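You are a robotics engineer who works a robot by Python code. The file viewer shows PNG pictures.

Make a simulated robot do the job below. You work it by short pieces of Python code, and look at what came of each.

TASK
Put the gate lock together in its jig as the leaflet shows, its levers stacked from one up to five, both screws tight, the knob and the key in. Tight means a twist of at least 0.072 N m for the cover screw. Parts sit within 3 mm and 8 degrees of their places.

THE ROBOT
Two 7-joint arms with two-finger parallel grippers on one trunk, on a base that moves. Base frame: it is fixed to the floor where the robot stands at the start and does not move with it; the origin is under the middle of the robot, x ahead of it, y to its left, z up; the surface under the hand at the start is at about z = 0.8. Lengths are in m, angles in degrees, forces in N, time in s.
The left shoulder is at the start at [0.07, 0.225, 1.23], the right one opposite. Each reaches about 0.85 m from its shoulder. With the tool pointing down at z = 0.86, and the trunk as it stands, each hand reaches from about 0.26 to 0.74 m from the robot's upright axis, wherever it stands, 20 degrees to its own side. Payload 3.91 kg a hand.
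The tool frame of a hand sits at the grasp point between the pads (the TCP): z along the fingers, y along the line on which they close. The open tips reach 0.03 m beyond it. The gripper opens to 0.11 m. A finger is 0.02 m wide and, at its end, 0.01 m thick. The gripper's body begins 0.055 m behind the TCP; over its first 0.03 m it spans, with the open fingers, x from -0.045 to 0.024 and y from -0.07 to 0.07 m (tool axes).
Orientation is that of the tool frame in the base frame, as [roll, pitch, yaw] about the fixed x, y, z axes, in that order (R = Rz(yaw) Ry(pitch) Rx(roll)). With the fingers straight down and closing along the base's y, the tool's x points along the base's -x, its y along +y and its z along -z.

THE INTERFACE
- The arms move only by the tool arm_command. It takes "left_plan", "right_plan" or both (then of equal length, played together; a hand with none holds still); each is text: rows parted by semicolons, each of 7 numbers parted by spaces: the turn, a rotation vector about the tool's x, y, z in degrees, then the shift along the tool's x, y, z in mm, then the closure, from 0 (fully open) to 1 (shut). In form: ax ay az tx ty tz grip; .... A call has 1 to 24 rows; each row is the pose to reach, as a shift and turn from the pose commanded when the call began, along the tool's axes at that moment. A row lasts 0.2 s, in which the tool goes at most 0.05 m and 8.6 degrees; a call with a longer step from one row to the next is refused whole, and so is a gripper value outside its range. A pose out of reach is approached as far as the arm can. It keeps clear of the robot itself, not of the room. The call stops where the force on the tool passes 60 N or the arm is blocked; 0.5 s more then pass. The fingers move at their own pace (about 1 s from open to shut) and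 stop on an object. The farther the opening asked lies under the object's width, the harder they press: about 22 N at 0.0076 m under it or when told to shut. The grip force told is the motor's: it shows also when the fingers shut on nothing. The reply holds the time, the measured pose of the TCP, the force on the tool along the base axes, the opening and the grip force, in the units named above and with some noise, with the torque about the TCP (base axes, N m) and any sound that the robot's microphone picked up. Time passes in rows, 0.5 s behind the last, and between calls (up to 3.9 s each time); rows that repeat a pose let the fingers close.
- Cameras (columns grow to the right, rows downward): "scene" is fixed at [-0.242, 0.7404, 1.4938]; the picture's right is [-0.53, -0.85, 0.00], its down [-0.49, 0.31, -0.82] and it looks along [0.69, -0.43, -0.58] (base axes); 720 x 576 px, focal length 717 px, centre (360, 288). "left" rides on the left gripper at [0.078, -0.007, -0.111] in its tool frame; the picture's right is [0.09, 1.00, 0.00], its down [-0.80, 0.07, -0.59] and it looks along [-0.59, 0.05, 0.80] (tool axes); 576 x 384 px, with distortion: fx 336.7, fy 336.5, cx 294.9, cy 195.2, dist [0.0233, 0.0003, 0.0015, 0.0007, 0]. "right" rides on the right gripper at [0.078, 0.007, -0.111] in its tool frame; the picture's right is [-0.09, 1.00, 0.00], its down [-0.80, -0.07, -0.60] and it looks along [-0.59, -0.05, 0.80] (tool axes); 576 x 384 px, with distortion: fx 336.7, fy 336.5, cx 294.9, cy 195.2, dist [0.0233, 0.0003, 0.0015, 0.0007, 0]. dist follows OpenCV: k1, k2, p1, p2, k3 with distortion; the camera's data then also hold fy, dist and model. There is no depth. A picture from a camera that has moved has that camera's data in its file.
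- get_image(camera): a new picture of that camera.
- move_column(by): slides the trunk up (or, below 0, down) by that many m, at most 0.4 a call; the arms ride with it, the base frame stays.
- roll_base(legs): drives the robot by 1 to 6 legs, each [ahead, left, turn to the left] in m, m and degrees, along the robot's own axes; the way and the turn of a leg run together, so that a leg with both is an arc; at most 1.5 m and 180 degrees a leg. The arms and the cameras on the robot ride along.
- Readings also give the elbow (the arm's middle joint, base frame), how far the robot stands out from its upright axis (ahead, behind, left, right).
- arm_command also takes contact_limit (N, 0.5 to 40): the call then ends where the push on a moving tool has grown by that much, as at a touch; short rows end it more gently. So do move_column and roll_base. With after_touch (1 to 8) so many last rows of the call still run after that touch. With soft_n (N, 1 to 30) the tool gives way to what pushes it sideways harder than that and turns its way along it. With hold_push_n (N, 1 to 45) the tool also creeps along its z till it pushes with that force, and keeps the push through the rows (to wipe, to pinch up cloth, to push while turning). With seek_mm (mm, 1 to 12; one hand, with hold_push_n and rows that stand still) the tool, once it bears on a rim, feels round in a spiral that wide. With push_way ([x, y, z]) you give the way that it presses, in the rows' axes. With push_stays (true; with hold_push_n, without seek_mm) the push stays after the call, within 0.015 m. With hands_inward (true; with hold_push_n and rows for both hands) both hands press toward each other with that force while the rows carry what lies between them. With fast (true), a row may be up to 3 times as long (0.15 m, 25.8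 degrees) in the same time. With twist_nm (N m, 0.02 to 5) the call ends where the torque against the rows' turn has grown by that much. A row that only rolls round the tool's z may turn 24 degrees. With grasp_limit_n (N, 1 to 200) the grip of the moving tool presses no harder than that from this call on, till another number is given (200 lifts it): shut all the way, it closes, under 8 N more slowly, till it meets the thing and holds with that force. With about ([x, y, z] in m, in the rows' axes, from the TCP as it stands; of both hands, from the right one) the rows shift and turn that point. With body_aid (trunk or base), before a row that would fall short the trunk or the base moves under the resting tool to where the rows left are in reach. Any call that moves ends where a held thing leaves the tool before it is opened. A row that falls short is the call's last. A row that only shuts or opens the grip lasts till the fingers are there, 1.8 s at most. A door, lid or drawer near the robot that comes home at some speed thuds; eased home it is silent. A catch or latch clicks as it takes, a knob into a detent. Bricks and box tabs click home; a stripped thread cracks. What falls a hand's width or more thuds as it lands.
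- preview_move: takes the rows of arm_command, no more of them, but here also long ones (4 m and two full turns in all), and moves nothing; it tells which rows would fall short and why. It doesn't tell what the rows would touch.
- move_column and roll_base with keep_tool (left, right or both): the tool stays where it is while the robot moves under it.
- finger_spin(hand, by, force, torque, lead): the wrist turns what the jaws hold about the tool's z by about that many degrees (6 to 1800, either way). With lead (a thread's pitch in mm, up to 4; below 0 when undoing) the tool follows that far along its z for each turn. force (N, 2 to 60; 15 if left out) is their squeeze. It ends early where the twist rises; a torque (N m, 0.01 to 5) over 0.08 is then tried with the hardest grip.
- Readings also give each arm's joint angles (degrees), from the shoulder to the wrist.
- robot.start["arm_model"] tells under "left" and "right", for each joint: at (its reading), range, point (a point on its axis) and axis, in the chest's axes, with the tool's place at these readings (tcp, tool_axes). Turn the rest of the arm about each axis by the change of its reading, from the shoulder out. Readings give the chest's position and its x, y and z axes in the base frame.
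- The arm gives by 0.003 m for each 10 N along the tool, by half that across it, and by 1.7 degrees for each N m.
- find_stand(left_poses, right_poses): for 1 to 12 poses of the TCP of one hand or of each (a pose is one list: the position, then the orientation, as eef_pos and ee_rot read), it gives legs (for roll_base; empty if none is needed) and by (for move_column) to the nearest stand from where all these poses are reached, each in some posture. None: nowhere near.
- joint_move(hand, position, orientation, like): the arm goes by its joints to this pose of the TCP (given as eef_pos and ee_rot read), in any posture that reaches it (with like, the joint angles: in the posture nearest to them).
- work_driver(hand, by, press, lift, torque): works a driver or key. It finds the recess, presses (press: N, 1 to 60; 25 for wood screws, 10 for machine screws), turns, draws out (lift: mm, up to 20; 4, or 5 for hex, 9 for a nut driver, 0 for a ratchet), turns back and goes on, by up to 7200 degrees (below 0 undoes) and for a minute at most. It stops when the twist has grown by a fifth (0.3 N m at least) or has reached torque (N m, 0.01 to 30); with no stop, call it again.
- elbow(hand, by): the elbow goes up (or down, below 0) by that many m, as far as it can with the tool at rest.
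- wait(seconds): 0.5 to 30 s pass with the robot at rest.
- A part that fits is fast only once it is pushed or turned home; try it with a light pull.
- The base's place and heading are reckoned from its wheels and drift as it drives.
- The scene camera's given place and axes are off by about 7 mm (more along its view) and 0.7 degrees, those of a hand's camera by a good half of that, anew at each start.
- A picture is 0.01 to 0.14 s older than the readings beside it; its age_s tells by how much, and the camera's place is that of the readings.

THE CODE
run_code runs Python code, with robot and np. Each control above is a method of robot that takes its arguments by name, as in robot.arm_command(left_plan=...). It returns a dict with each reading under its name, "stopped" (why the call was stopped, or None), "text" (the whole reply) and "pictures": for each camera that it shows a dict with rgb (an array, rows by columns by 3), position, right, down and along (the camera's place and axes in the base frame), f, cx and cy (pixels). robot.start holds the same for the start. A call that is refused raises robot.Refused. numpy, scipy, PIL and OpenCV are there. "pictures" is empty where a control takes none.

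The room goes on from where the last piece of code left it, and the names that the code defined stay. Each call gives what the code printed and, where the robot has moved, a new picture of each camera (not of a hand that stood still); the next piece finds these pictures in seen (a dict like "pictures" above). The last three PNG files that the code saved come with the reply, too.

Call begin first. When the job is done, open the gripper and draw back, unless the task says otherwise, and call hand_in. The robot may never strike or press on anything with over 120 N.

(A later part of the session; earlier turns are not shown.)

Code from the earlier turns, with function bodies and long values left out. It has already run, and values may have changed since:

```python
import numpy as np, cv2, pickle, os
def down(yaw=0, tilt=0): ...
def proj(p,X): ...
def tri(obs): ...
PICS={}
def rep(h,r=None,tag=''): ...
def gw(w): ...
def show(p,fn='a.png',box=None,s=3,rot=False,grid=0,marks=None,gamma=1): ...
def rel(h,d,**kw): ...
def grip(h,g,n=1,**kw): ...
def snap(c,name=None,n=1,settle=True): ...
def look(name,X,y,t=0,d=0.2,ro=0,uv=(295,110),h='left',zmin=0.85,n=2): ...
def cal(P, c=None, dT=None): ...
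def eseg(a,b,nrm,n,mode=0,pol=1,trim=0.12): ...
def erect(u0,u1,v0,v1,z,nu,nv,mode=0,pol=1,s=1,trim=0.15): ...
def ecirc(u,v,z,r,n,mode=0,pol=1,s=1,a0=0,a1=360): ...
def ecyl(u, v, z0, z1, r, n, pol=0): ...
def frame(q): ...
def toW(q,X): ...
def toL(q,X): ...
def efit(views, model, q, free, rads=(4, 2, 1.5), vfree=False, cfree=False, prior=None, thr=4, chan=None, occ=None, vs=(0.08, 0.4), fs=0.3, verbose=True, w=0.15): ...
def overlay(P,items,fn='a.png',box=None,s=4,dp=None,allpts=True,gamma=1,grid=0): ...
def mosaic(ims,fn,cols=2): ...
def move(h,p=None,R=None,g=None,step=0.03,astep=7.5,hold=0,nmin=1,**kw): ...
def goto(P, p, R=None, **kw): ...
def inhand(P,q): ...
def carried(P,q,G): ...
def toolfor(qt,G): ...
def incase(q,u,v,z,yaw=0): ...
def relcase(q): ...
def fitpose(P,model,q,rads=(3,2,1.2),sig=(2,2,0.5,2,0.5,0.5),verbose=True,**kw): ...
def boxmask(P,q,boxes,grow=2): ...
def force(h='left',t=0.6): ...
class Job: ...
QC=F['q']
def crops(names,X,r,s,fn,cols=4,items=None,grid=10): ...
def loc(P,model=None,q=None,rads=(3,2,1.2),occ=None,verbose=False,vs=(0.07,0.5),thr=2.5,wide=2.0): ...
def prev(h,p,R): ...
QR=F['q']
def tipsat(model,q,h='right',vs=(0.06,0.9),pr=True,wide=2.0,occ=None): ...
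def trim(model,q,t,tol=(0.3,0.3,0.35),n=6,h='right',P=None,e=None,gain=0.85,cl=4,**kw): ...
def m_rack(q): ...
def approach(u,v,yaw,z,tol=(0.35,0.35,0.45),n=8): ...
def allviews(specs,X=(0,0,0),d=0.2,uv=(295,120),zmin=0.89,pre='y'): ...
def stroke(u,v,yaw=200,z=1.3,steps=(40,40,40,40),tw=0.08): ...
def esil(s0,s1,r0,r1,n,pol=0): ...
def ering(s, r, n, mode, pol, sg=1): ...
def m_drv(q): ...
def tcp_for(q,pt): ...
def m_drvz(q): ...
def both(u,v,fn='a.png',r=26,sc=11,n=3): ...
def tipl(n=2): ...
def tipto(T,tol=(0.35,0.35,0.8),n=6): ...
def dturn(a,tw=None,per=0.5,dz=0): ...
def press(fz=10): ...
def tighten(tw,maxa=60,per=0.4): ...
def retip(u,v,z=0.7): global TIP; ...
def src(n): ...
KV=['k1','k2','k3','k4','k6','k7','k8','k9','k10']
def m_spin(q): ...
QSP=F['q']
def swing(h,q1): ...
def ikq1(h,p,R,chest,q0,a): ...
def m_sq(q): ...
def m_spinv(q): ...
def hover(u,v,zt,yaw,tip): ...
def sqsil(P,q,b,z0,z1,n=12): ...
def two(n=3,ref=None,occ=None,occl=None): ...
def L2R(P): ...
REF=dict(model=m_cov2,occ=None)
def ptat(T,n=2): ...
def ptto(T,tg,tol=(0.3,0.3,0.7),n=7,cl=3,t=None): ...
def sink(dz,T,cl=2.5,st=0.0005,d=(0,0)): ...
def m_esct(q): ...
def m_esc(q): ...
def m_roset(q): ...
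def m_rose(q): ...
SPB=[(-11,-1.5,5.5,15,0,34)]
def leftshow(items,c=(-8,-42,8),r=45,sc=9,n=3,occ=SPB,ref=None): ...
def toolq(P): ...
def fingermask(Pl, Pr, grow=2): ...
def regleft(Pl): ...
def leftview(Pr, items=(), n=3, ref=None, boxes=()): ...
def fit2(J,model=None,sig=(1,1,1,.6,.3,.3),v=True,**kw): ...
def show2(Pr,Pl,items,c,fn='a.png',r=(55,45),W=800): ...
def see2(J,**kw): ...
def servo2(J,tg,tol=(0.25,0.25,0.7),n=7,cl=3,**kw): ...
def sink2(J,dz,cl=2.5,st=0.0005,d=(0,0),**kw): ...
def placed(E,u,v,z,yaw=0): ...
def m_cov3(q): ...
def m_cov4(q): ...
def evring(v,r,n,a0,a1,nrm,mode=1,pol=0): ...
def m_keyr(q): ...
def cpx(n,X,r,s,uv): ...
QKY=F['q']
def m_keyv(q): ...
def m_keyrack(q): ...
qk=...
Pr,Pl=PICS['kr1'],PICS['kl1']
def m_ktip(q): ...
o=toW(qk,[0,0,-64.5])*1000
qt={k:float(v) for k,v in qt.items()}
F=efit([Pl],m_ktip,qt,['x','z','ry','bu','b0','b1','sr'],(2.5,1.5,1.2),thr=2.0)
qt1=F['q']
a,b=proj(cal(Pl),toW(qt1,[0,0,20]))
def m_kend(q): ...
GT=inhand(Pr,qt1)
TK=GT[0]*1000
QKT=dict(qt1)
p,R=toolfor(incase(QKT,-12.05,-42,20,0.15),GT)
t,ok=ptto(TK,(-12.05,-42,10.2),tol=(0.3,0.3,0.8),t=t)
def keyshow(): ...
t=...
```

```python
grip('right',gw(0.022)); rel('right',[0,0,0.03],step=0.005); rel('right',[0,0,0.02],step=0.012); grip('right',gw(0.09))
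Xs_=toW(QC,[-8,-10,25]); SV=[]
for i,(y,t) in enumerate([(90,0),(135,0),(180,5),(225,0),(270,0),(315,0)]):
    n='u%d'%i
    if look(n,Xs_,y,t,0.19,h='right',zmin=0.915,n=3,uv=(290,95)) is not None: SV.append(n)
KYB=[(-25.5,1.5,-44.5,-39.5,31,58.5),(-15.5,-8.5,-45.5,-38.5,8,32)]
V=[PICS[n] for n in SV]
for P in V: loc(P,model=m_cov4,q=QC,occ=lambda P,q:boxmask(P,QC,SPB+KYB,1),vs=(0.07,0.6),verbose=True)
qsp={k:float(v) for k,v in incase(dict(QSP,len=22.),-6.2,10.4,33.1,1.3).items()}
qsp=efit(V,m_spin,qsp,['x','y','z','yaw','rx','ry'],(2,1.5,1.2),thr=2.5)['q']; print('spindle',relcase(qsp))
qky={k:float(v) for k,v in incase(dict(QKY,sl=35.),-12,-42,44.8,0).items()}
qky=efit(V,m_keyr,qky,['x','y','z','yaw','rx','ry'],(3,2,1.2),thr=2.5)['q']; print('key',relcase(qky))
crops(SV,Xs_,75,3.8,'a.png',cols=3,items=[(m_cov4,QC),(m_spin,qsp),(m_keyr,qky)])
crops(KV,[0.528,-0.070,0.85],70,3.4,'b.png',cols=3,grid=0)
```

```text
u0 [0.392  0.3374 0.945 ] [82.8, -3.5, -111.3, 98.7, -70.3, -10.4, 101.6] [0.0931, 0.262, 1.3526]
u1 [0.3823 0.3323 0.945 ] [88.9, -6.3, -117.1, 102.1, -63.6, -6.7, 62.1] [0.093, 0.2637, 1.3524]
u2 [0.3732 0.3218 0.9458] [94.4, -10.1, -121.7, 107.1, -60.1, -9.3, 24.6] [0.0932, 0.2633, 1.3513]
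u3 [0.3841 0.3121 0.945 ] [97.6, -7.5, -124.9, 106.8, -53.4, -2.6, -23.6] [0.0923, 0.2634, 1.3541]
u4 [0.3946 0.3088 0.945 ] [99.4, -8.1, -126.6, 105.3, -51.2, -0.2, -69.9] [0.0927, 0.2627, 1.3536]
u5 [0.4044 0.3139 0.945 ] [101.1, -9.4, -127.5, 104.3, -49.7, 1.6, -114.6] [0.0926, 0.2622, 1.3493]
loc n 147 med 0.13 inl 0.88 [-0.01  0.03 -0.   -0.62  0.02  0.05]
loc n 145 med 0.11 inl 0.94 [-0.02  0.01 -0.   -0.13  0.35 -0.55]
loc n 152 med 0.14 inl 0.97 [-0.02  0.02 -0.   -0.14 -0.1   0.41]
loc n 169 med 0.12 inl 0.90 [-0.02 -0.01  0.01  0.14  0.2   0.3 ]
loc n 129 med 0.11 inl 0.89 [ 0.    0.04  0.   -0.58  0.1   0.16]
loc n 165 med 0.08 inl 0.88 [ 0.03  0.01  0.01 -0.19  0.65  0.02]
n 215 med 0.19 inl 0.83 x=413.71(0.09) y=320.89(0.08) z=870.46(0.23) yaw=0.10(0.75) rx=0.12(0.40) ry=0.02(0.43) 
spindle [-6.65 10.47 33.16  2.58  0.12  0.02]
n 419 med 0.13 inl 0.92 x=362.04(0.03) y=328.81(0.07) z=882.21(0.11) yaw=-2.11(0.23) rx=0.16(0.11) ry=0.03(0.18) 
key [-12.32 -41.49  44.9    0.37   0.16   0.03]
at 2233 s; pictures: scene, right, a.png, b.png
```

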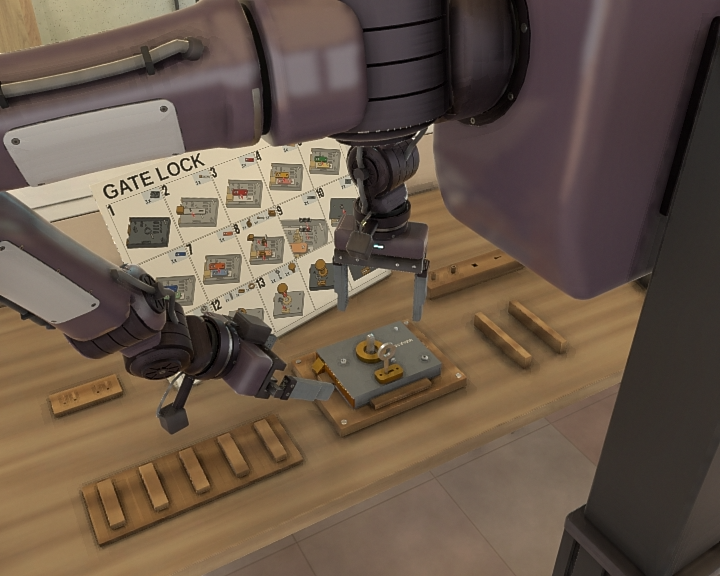

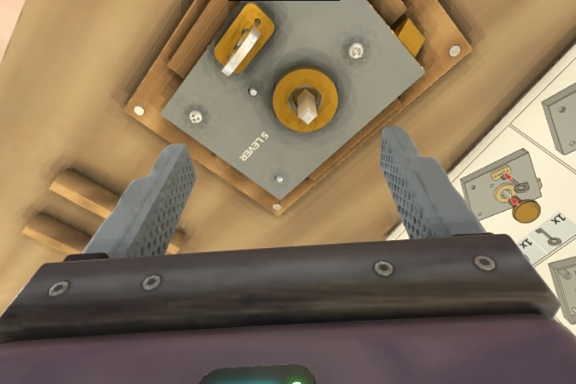

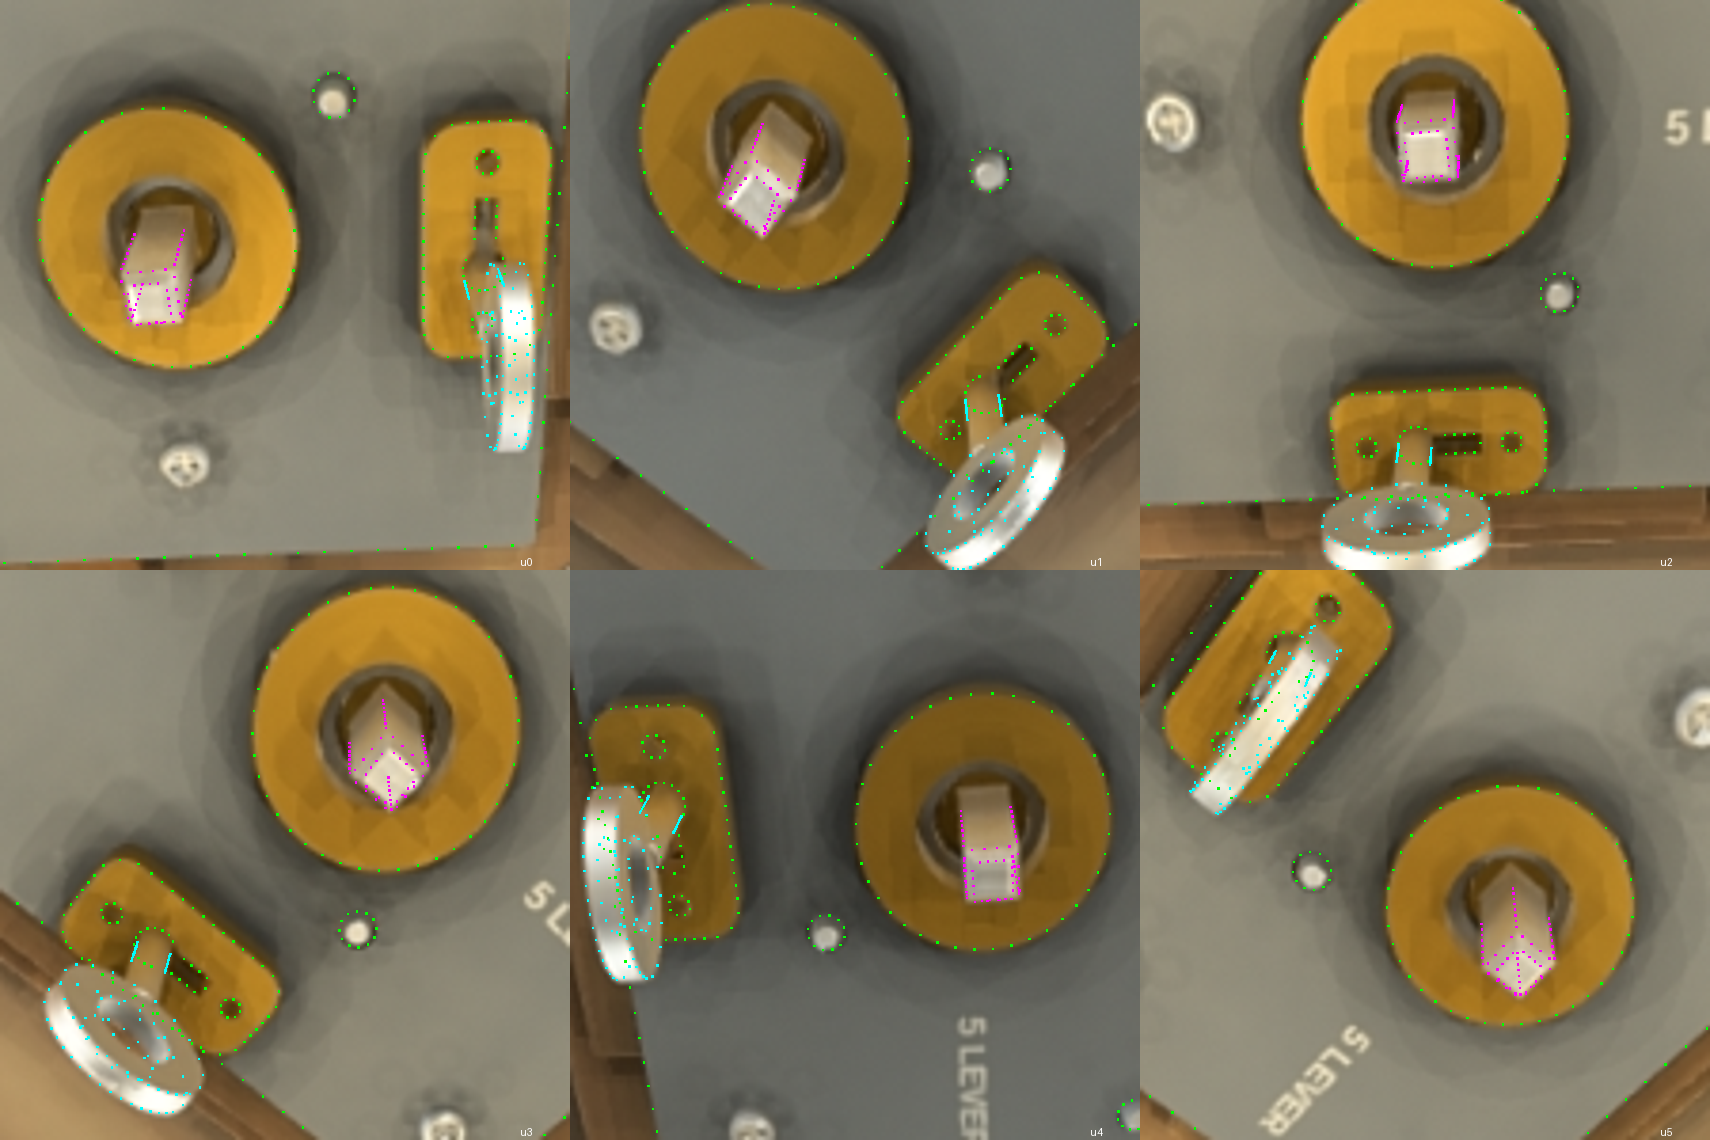

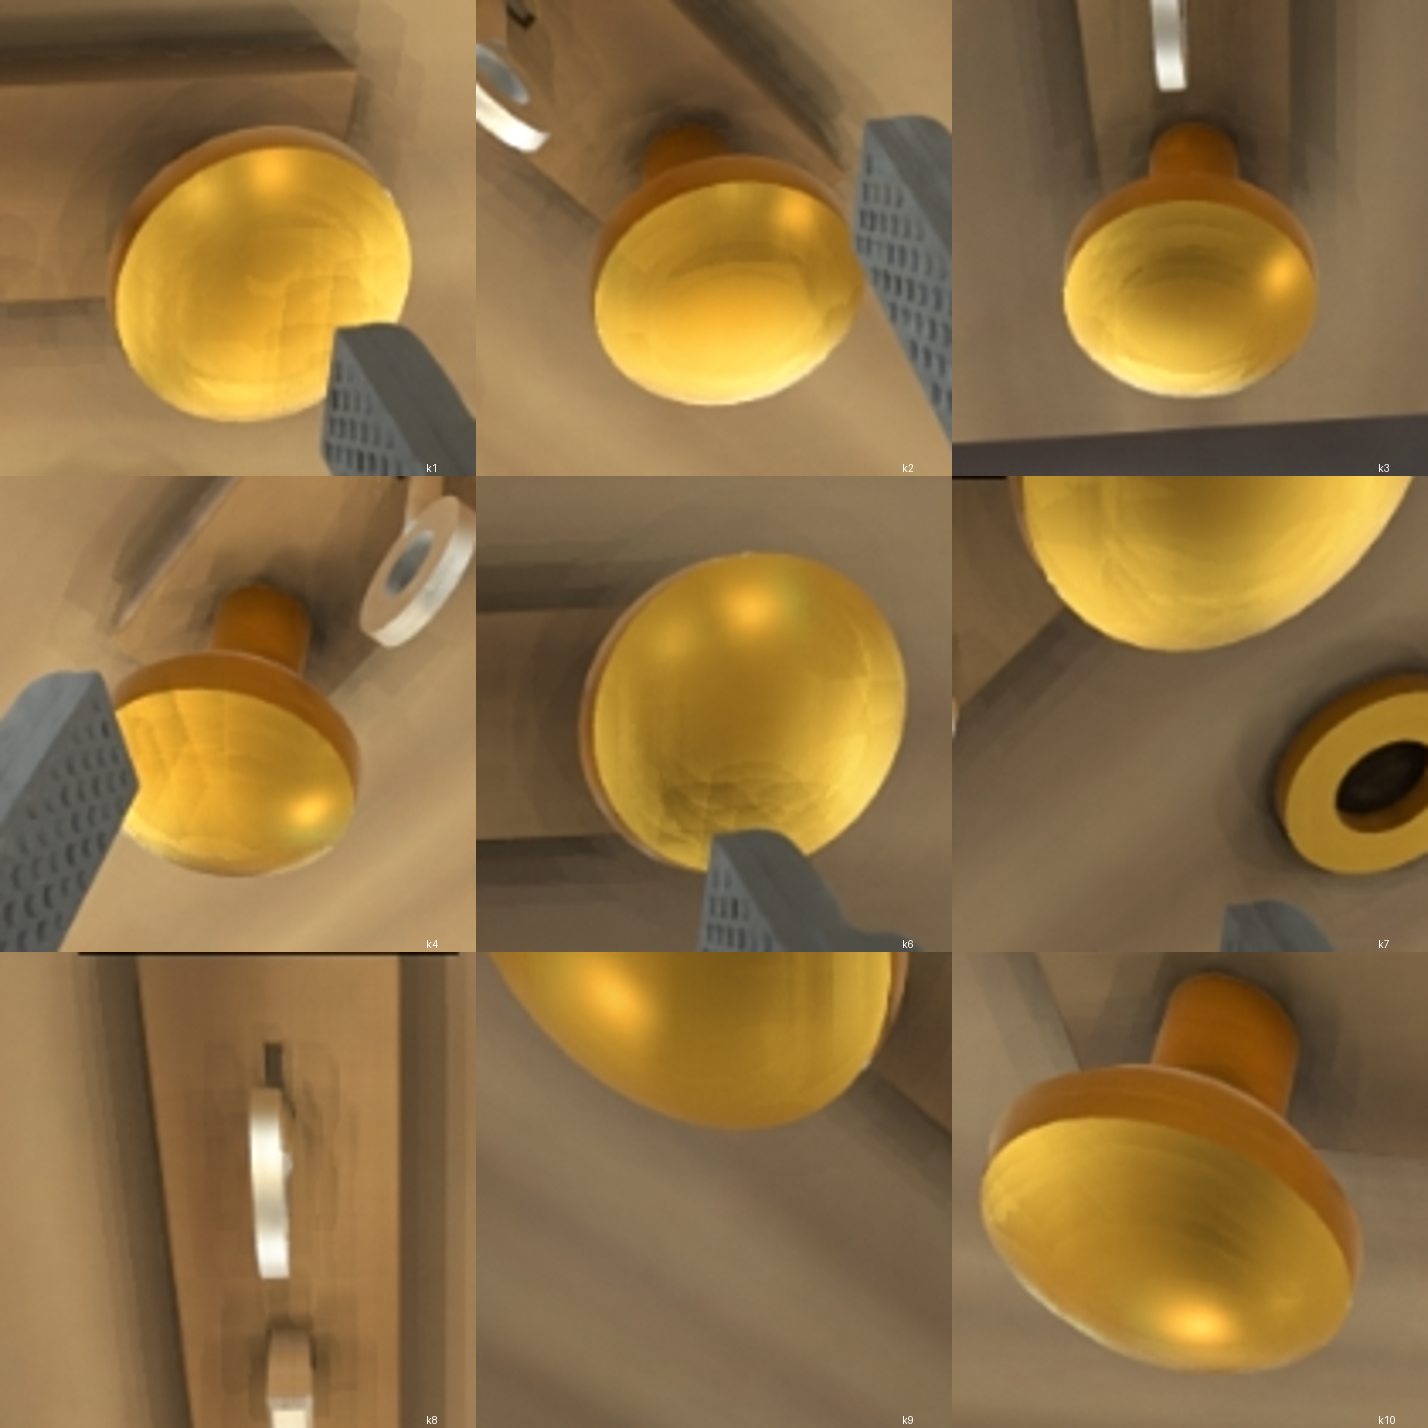

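```python
QSPL=qsp; QKYL=qky
move('right',[0.42,0.22,0.98],down(250),g=gw(0.11)); move('right',[0.47,0.0,0.97],down(250))
Xn=[0.5275,-0.070,0.85]; NV=[]
for i,(y,t) in enumerate([(270,-30),(225,-15),(180,0),(135,-10),(90,-25),(45,-35),(90,10)]):
    n='n%d'%i
    if look(n,Xn,y,t,0.20,h='right',zmin=0.895,n=3,uv=(290,90)) is not None: NV.append(n)
crops(NV,Xn,75,3.2,'a.png',cols=4,grid=0)
```

```text
n0 [ 0.529  -0.0426  0.926 ] [91.6, 29.7, -131.6, 93.0, -76.4, -14.1, -113.6] [0.0933, 0.2623, 1.3518]
n1 [ 0.5336 -0.066   0.929 ] [88.8, 44.2, -121.3, 85.6, -73.2, 0.6, -93.5] [0.0933, 0.262, 1.3518]
n2 [ 0.514  -0.0715  0.9281] [83.4, 63.8, -112.6, 100.1, -62.0, -7.5, -55.1] [0.0919, 0.261, 1.3515]
n3 [ 0.5266 -0.0713  0.9293] [80.0, 59.8, -107.5, 89.2, -66.3, 5.0, -15.8] [0.0923, 0.2614, 1.3547]
n4 [ 0.526  -0.0908  0.9265] [69.0, 69.9, -97.5, 85.9, -55.6, 18.9, 15.9] [0.0922, 0.2613, 1.3547]
n5 [ 0.5026 -0.0928  0.9253] [52.6, 87.1, -94.8, 105.5, -19.4, 6.6, 57.8] [0.0919, 0.2612, 1.3547]
n6 [ 0.526  -0.0431  0.9263] [74.3, 53.5, -100.8, 96.9, -74.6, -19.7, 43.5] [0.0926, 0.2605, 1.353]
at 2254 s; pictures: scene, right, a.png
```

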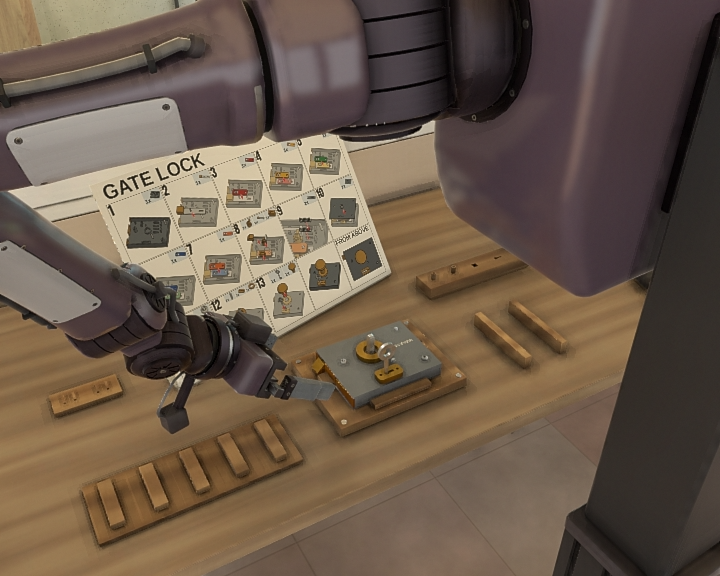

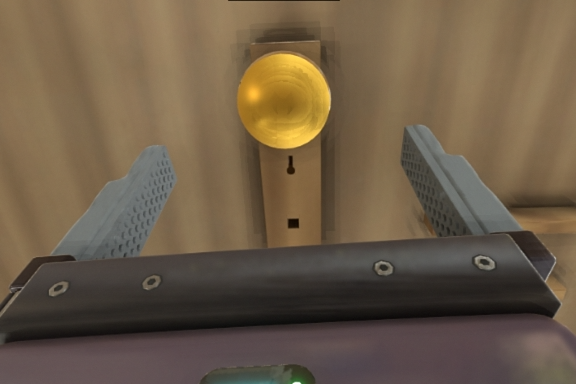

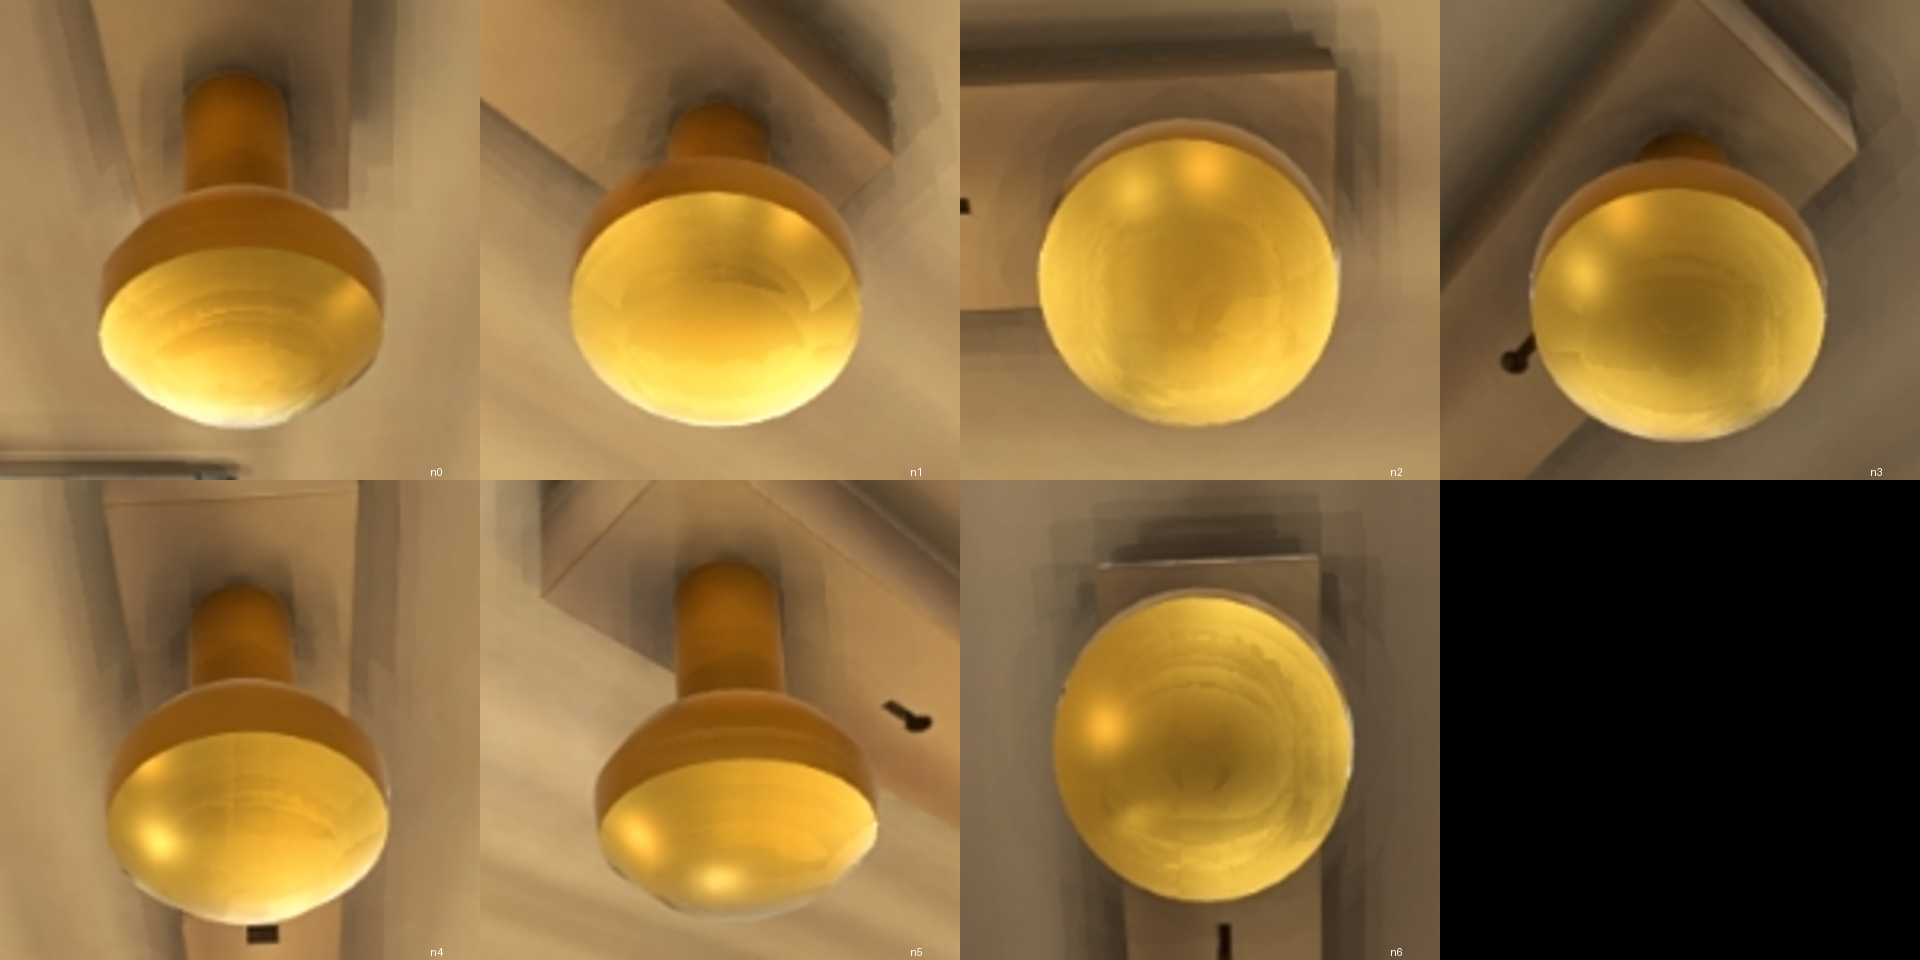

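```python
V=[PICS[n] for n in NV]
def m_knob(q):
    return np.vstack([ecirc(0,0,0,q['r1'],60,3,1),ecyl(0,0,-q['zb']+2,-q['zb']+16,q['rn'],8,0),ecirc(0,0,-q['zb'],q['rn'],24,3,0)])
X,_=tri([(cal(PICS[n]),cpx(n,Xn,75,3.2,uv)) for n,uv in (('n0',(242,327)),('n1',(236,308)),('n2',(228,282)),('n4',(248,336)),('n5',(258,347)),('n6',(243,269)))]); print(X,_)
qn=dict(x=X[0]*1000,y=X[1]*1000,z=X[2]*1000,yaw=-2.2,rx=0.,ry=0.,r1=24.,rn=10.,zb=X[2]*1000-821.8)
F=efit(V,lambda q:ecirc(0,0,0,q['r1'],60,3,1),qn,['x','y','z','r1'],(4,3,2,1.2),False,thr=4)
qn=F['q']; qn['zb']=qn['z']-821.8
VS=[PICS[n] for n in ('n0','n4','n5')]
F=efit(VS,m_knob,qn,['x','y','z','r1','rn','zb'],(2,1.5,1.2),True,thr=3,vs=(0.06,0.5)); qn=F['q']
for P,d in zip(VS,F['dps']): P['dp']=d
print(toL(QR,frame(qn)[0]))
ims=[]
for P in VS:
    Q=cal(P); o,Rq=frame(qn); cp=Q['position']-o; ex=np.cross([0,0,1],cp); ex/=np.linalg.norm(ex)
    print('elev',np.degrees(np.arcsin(cp[2]/np.linalg.norm(cp))))
    a,b=proj(Q,toW(qn,[0,0,-15])); ims.append(overlay(P,[(m_knob,qn),(lambda q:np.vstack([ecirc(0,0,-8,25,60,1)]),qn)],None,(a-55,b-60,a+55,b+65),5.6).rotate(180))
mosaic(ims,'a.png',3)
```

```text
[ 0.5273 -0.0685  0.87  ] [array([1.3, 0.5]), array([-0.2,  0.3]), array([0.4, 1.8]), array([ 0.2, -0.4]), array([-0.3, -1.5]), array([-1.2,  1.9])]
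n 111 med 0.36 inl 0.59 x=527.54(0.10) y=-68.24(0.08) z=873.76(0.16) r1=23.92(0.11) 
n 129 med 0.13 inl 0.94 x=527.35(0.35) y=-67.76(0.42) z=873.69(0.42) r1=23.84(0.14) rn=10.04(0.10) zb=51.27(0.35) 
[187.2914  -0.255   51.8682]
elev 35.931166374486715
elev 40.32960173809301
elev 30.951803130874417
at 2254 s; pictures: a.png
```

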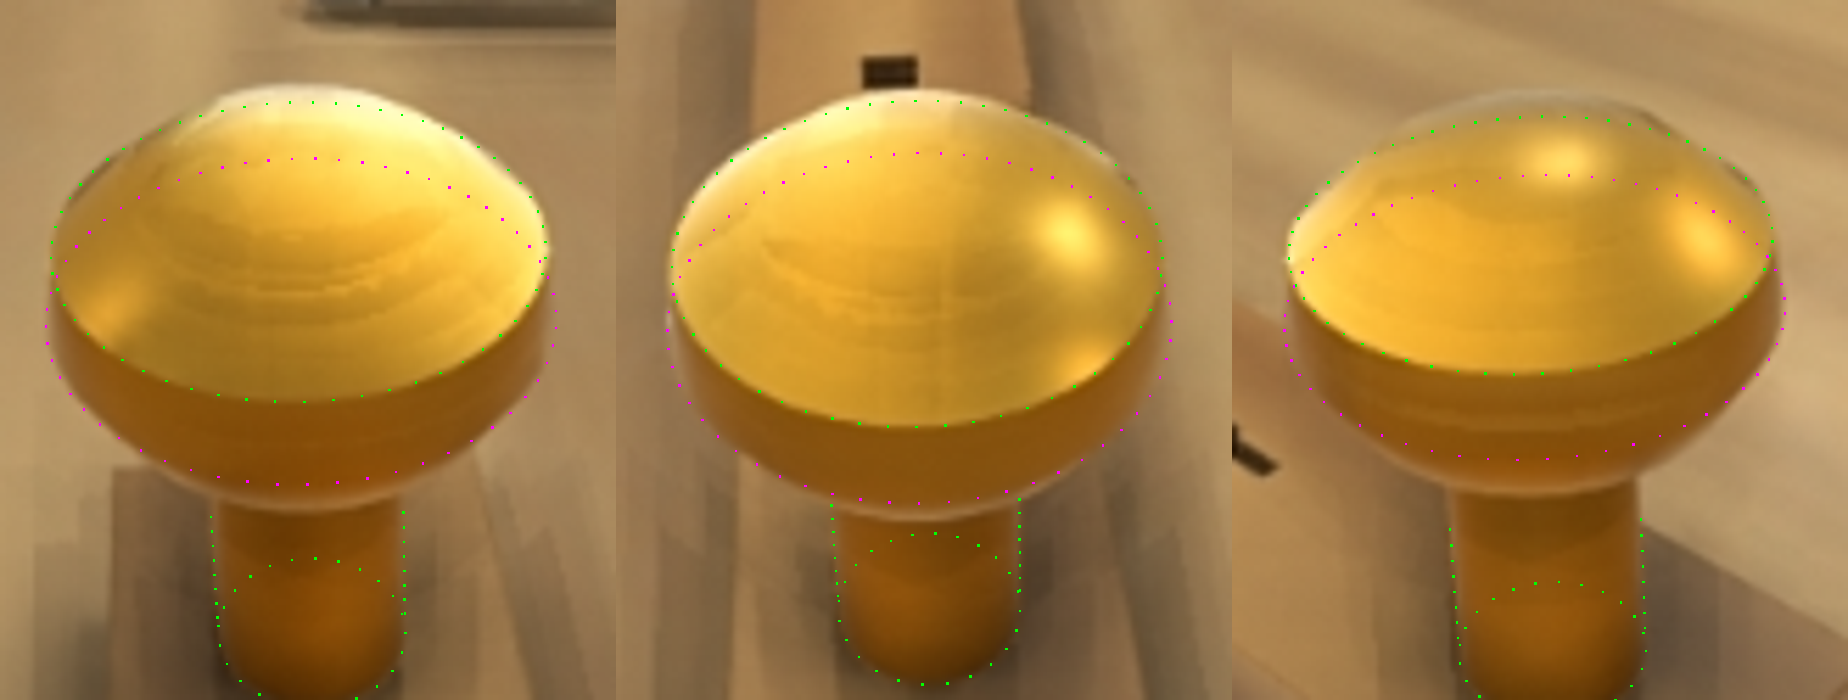

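```python
QN=dict(qn,rx=0.,ry=0.,yaw=-2.25)
def m_knobt(q): return np.vstack([ecirc(0,0,0,q['r1'],60,3,1),ecirc(0,0,0,q['r1'],60,0,0)])
def m_knobrack(q):
    u,v,z=toL(QR,frame(QN)[0]); w=QR['rw']
    return np.vstack([ecirc(0,0,0,q['r1'],60,3,1)])
move('right',[0.525,-0.065,0.96],down(177.75),g=gw(0.068))
move('right',toW(QN,[0,0,30+16]),down(177.75),step=0.01)
P,e=tipsat(m_knobt,QN); overlay(P,[(m_knobt,QN)],'a.png',(190,40,390,220),5)
```

```text
tips [-0.09 -1.34 16.16] lean [-0.1719  0.1432] n 58 0.81 [-0.8  1.   0. ] [-0.1 -0.3  0.3]
at 2259 s; pictures: scene, right, a.png
```

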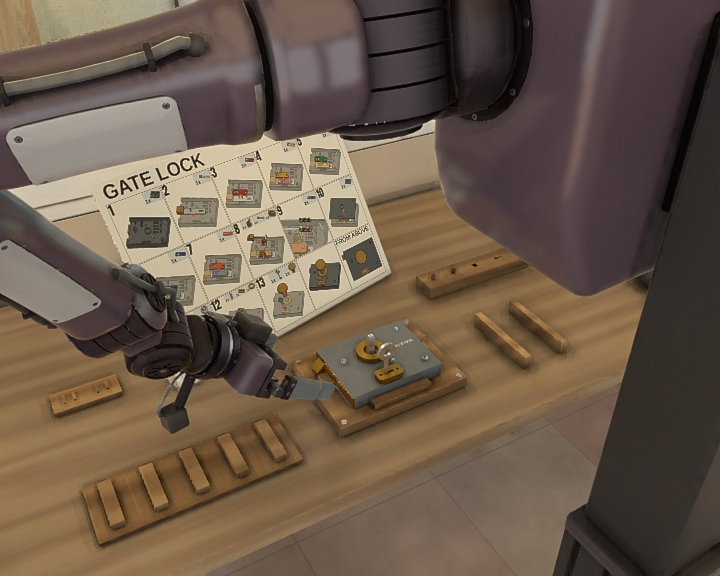

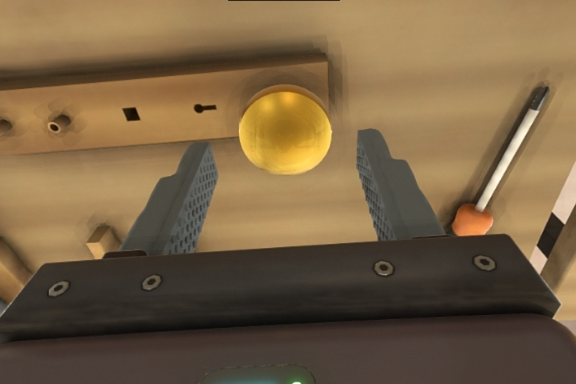

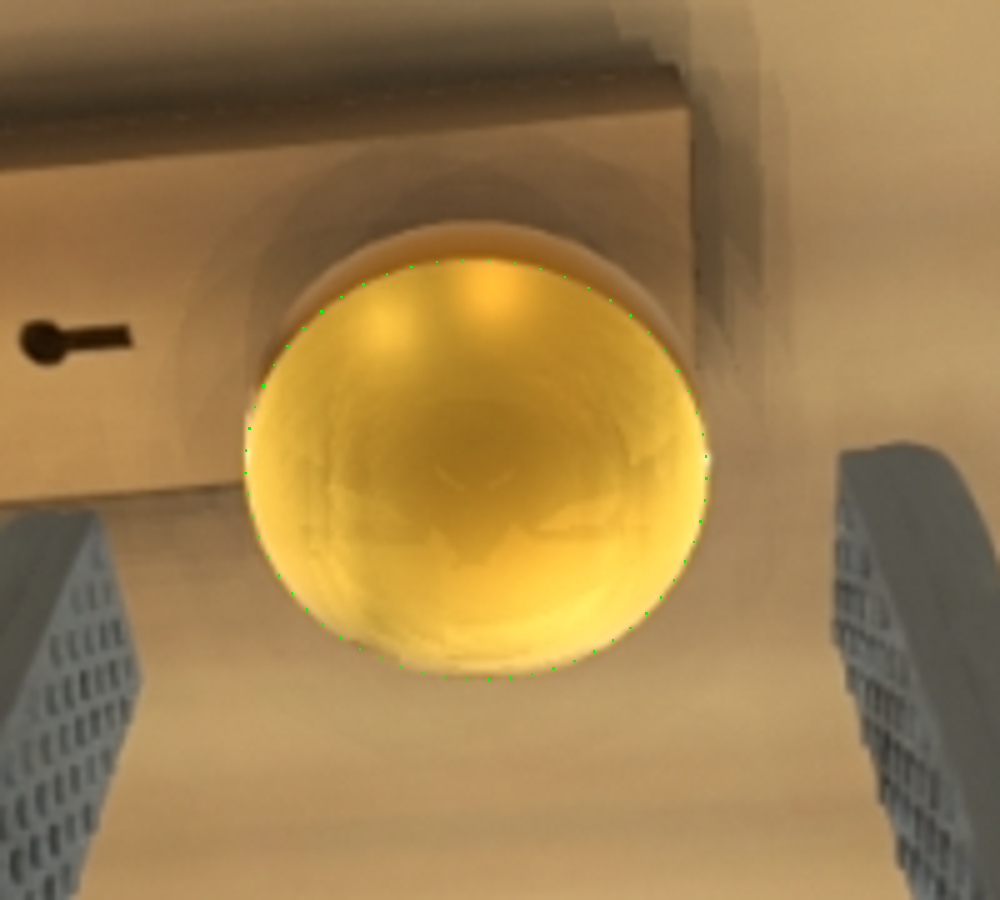

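```python
goto(P,toW(QN,[0,0,30-17]),down(177.75),step=0.004,hold=1,contact_limit=4)
P,e,ok=trim(m_knobt,QN,(0.15,0,-17),tol=(0.35,0.5,1.0),gain=0.8)
overlay(P,[(m_knobt,QN)],'a.png',(190,70,390,240),5)
G0=inhand(P,QN); print(G0[0]*1000,ok)
if np.abs(e[:2]).max()<1.0:
    grip('right',gw(0.055)); rep('right'); grip('right',1.0); rep('right'); print(force('right',1))
    P=snap('right','h',3); q1=fitpose(P,m_knobt,carried(P,QN,G0),sig=(1,1,.2,.1,.3,.3),thr=3); G1=inhand(P,q1); print(G1[0]*1000)
    overlay(P,[(m_knobt,q1)],'b.png',(190,70,390,240),5)
```

```text
tips [ -0.02  -1.04 -15.83] lean [-0.0573  0.3495] n 52 0.83 [-0.7 -0.5 -0.9] [-0.1  0.5  0.7]
  tips [  0.02   0.53 -17.04] lean [0.0286 0.3094] n 52 0.88 [-0.8  1.  -0.6] [0.4 0.7 0. ]
  tips [  0.25  -0.17 -17.59] lean [-0.0688  0.361 ] n 50 0.90 [ 0.3  0.4 -0.3] [-0.1  0.2  0.4]
[ 0.2776 -0.2704 12.4092] True
 right pos [0.5272, -0.0673, 0.8869] rot [180.0, -0.3, -2.4] F [-0.3, 0.3, -0.3] T [-0.01, 0.03, 0.01] w 0.0547 gf 0.1 stop None {}
 right pos [0.5274, -0.0674, 0.8869] rot [179.9, -0.2, -2.4] F [-0.2, 0.0, 0.2] T [-0.03, -0.01, -0.02] w 0.0489 gf 22.1 stop None {}
[ 0.   0.5 -0.7]
n 36 med 0.08 inl 0.83 x=528.49(0.12) y=-68.24(0.10) z=873.67(0.18) yaw=-2.20(0.10) rx=-0.10(0.27) ry=0.00(0.27) 
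[ 0.2294  0.2316 12.4287]
at 2267 s; pictures: scene, right, a.png, b.png
```

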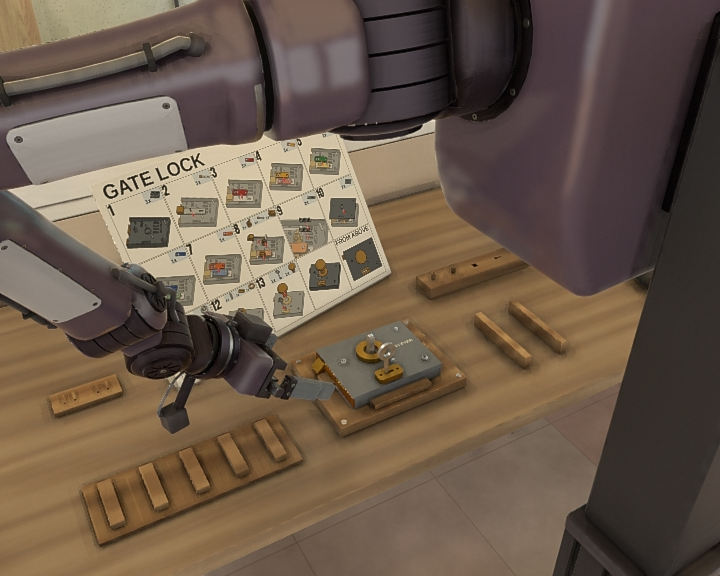

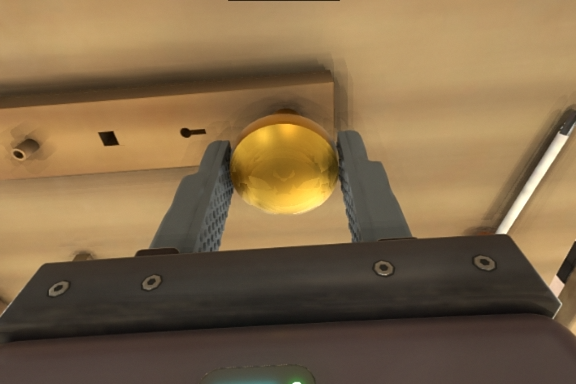

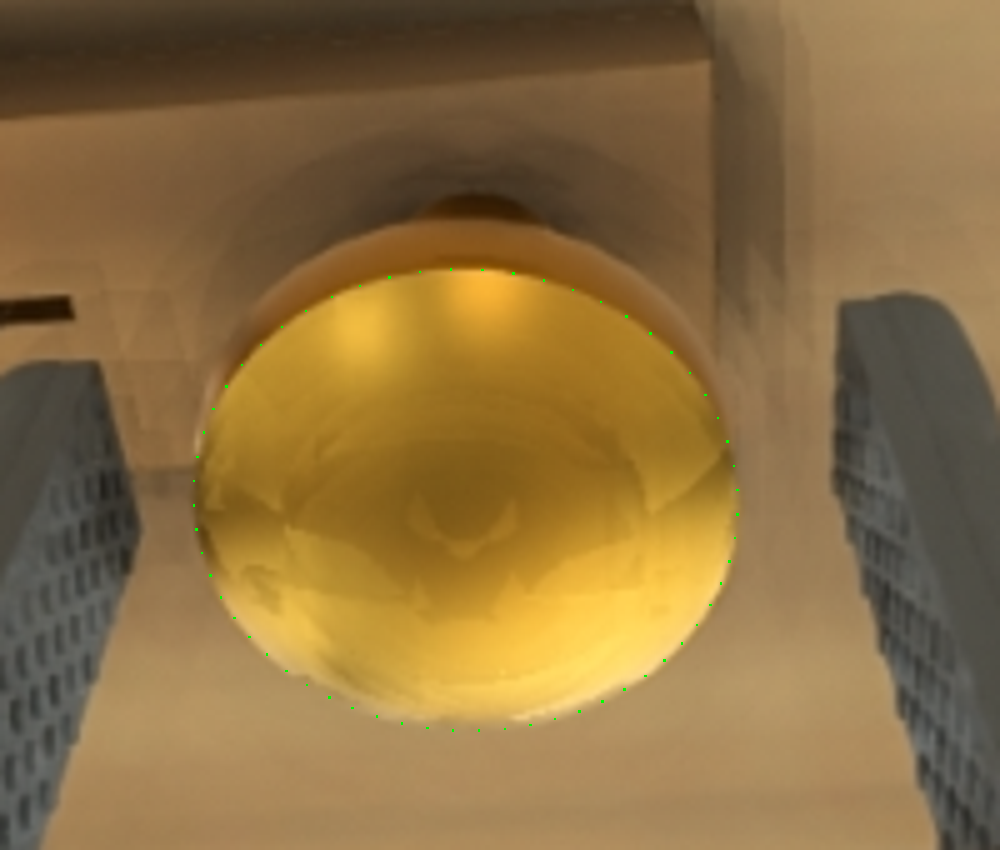

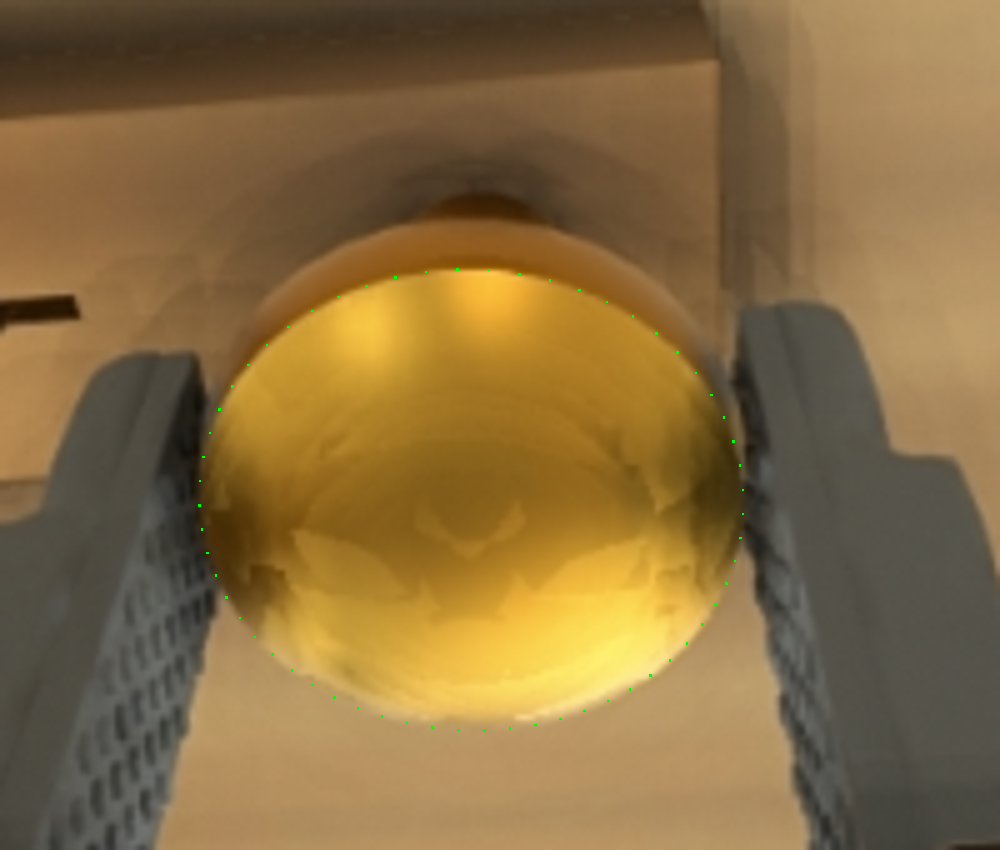

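```python
GN=G1
r=rel('right',[0,0,0.012],step=0.0015,contact_limit=8); rep('right')
if not r['stopped']:
    r=rel('right',[0,0,0.028],step=0.003,contact_limit=6); rep('right')
if not r['stopped']:
    rel('right',[0,0,0.02],step=0.008); print(force('right',1.5))
    P=snap('right','pg0',3); q1=fitpose(P,m_knobt,carried(P,QN,GN),sig=(1,1,.2,.1,.3,.3),thr=3); print(inhand(P,q1)[0]*1000)
    rel('right',[-0.012,0.045,0],step=0.01); P2=snap('right','pg1',3)
    mosaic([overlay(P,[(m_knobt,q1)],None,(200,30,380,230),4.5),show(P2,None,(260,30,440,230),4.5)],'a.png',2)
```

```text
right pos [0.5273, -0.0673, 0.8988] rot [-179.9, -0.2, -2.3] F [-0.3, 0.0, -2.7] T [0.03, 0.02, 0.01] w 0.0489 gf 21.9 stop None {}
 right pos [0.5269, -0.0682, 0.9267] rot [180.0, -0.2, -2.2] F [0.4, 0.1, -1.1] T [-0.01, 0.02, 0.01] w 0.0489 gf 21.9 stop None {}
[-0.1 -1.1 -1.4]
n 41 med 0.07 inl 0.98 x=527.09(0.12) y=-68.74(0.10) z=933.76(0.18) yaw=-2.16(0.10) rx=-0.18(0.23) ry=0.13(0.26) 
[ 0.1972  0.2255 12.4265]
at 2277 s; pictures: scene, right, a.png
```

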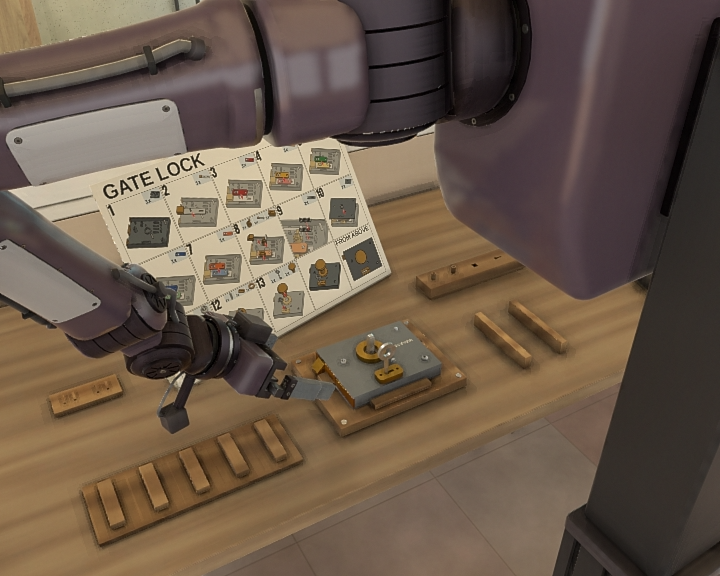

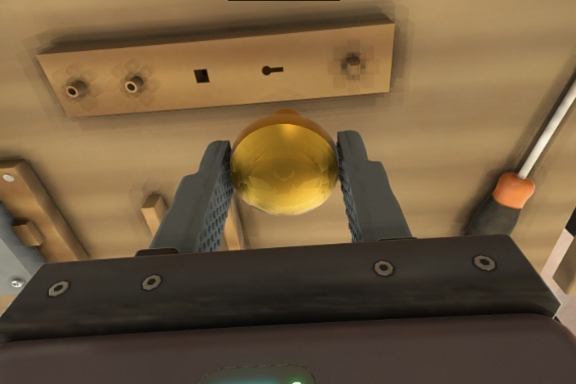

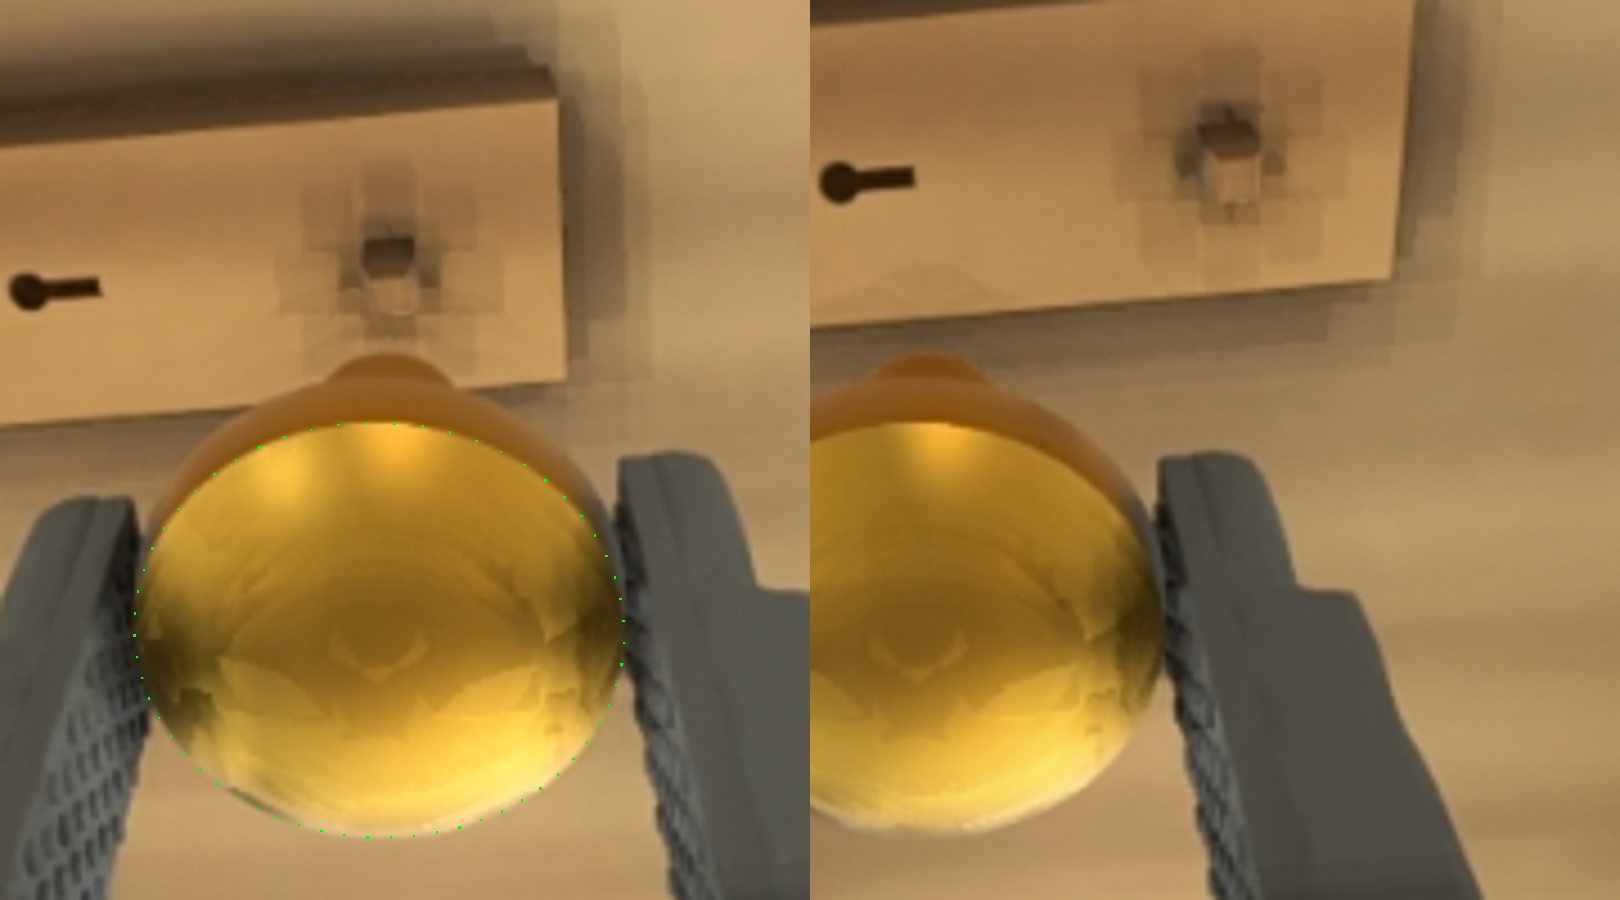

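```python
ZB=QN['zb']; SP=relcase(QSPL); print(SP,ZB)
YN=2.0
p,R=toolfor(incase(QN,SP[0],SP[1],ZB+45,YN),GN); print(p,prev('right',[0.43,0.13,0.99],R))
move('right',[0.43,0.13,0.99],R,step=0.02); print(prev('right',[p[0],p[1],0.985],R)); move('right',[p[0],p[1],0.985],R,step=0.02); move('right',p,R,step=0.008,contact_limit=4)
def m_knob2(q):
    return np.vstack([ecirc(0,0,0,q['r1'],60,3,1),ecyl(0,0,-q['zb']+2,-q['zb']+22,q['rn'],14,0),ecirc(0,0,-q['zb'],q['rn'],36,3,0)])
JN=Job(m_knob2,QN,GN,[(-25.5,25.5,-25.5,25.5,-20,10),(-10.5,10.5,-10.5,10.5,-52,-20)],h='right',ref=m_cov4,refocc=SPB+KYB,sig=(.4,.4,.2,.1,.4,.4),refit=False)
JN.see()
Pl=leftview(JN.P,[(JN.qq,JN.boxes)],ref=m_cov4,boxes=SPB+KYB); print(Pl['n'])
show2(JN.P,Pl,[(m_cov4,QC),(m_knob2,JN.qq),(m_spin,QSPL)],(-6,10,50),r=(65,55),W=900)
```

```text
[-6.65 10.47 33.16  2.58  0.12  0.02] 51.26909324225915
[0.4134 0.3211 0.946 ] every row is in reach
every row is in reach
  at [-7.36 10.62 96.15  2.11  0.11  0.04] F [ 0.5 -0.5 -2.1] slip [0. 0. 0.] n 87 0.89
(140, np.float64(0.9214285714285714))
at 2284 s; pictures: scene, right, a.png
```

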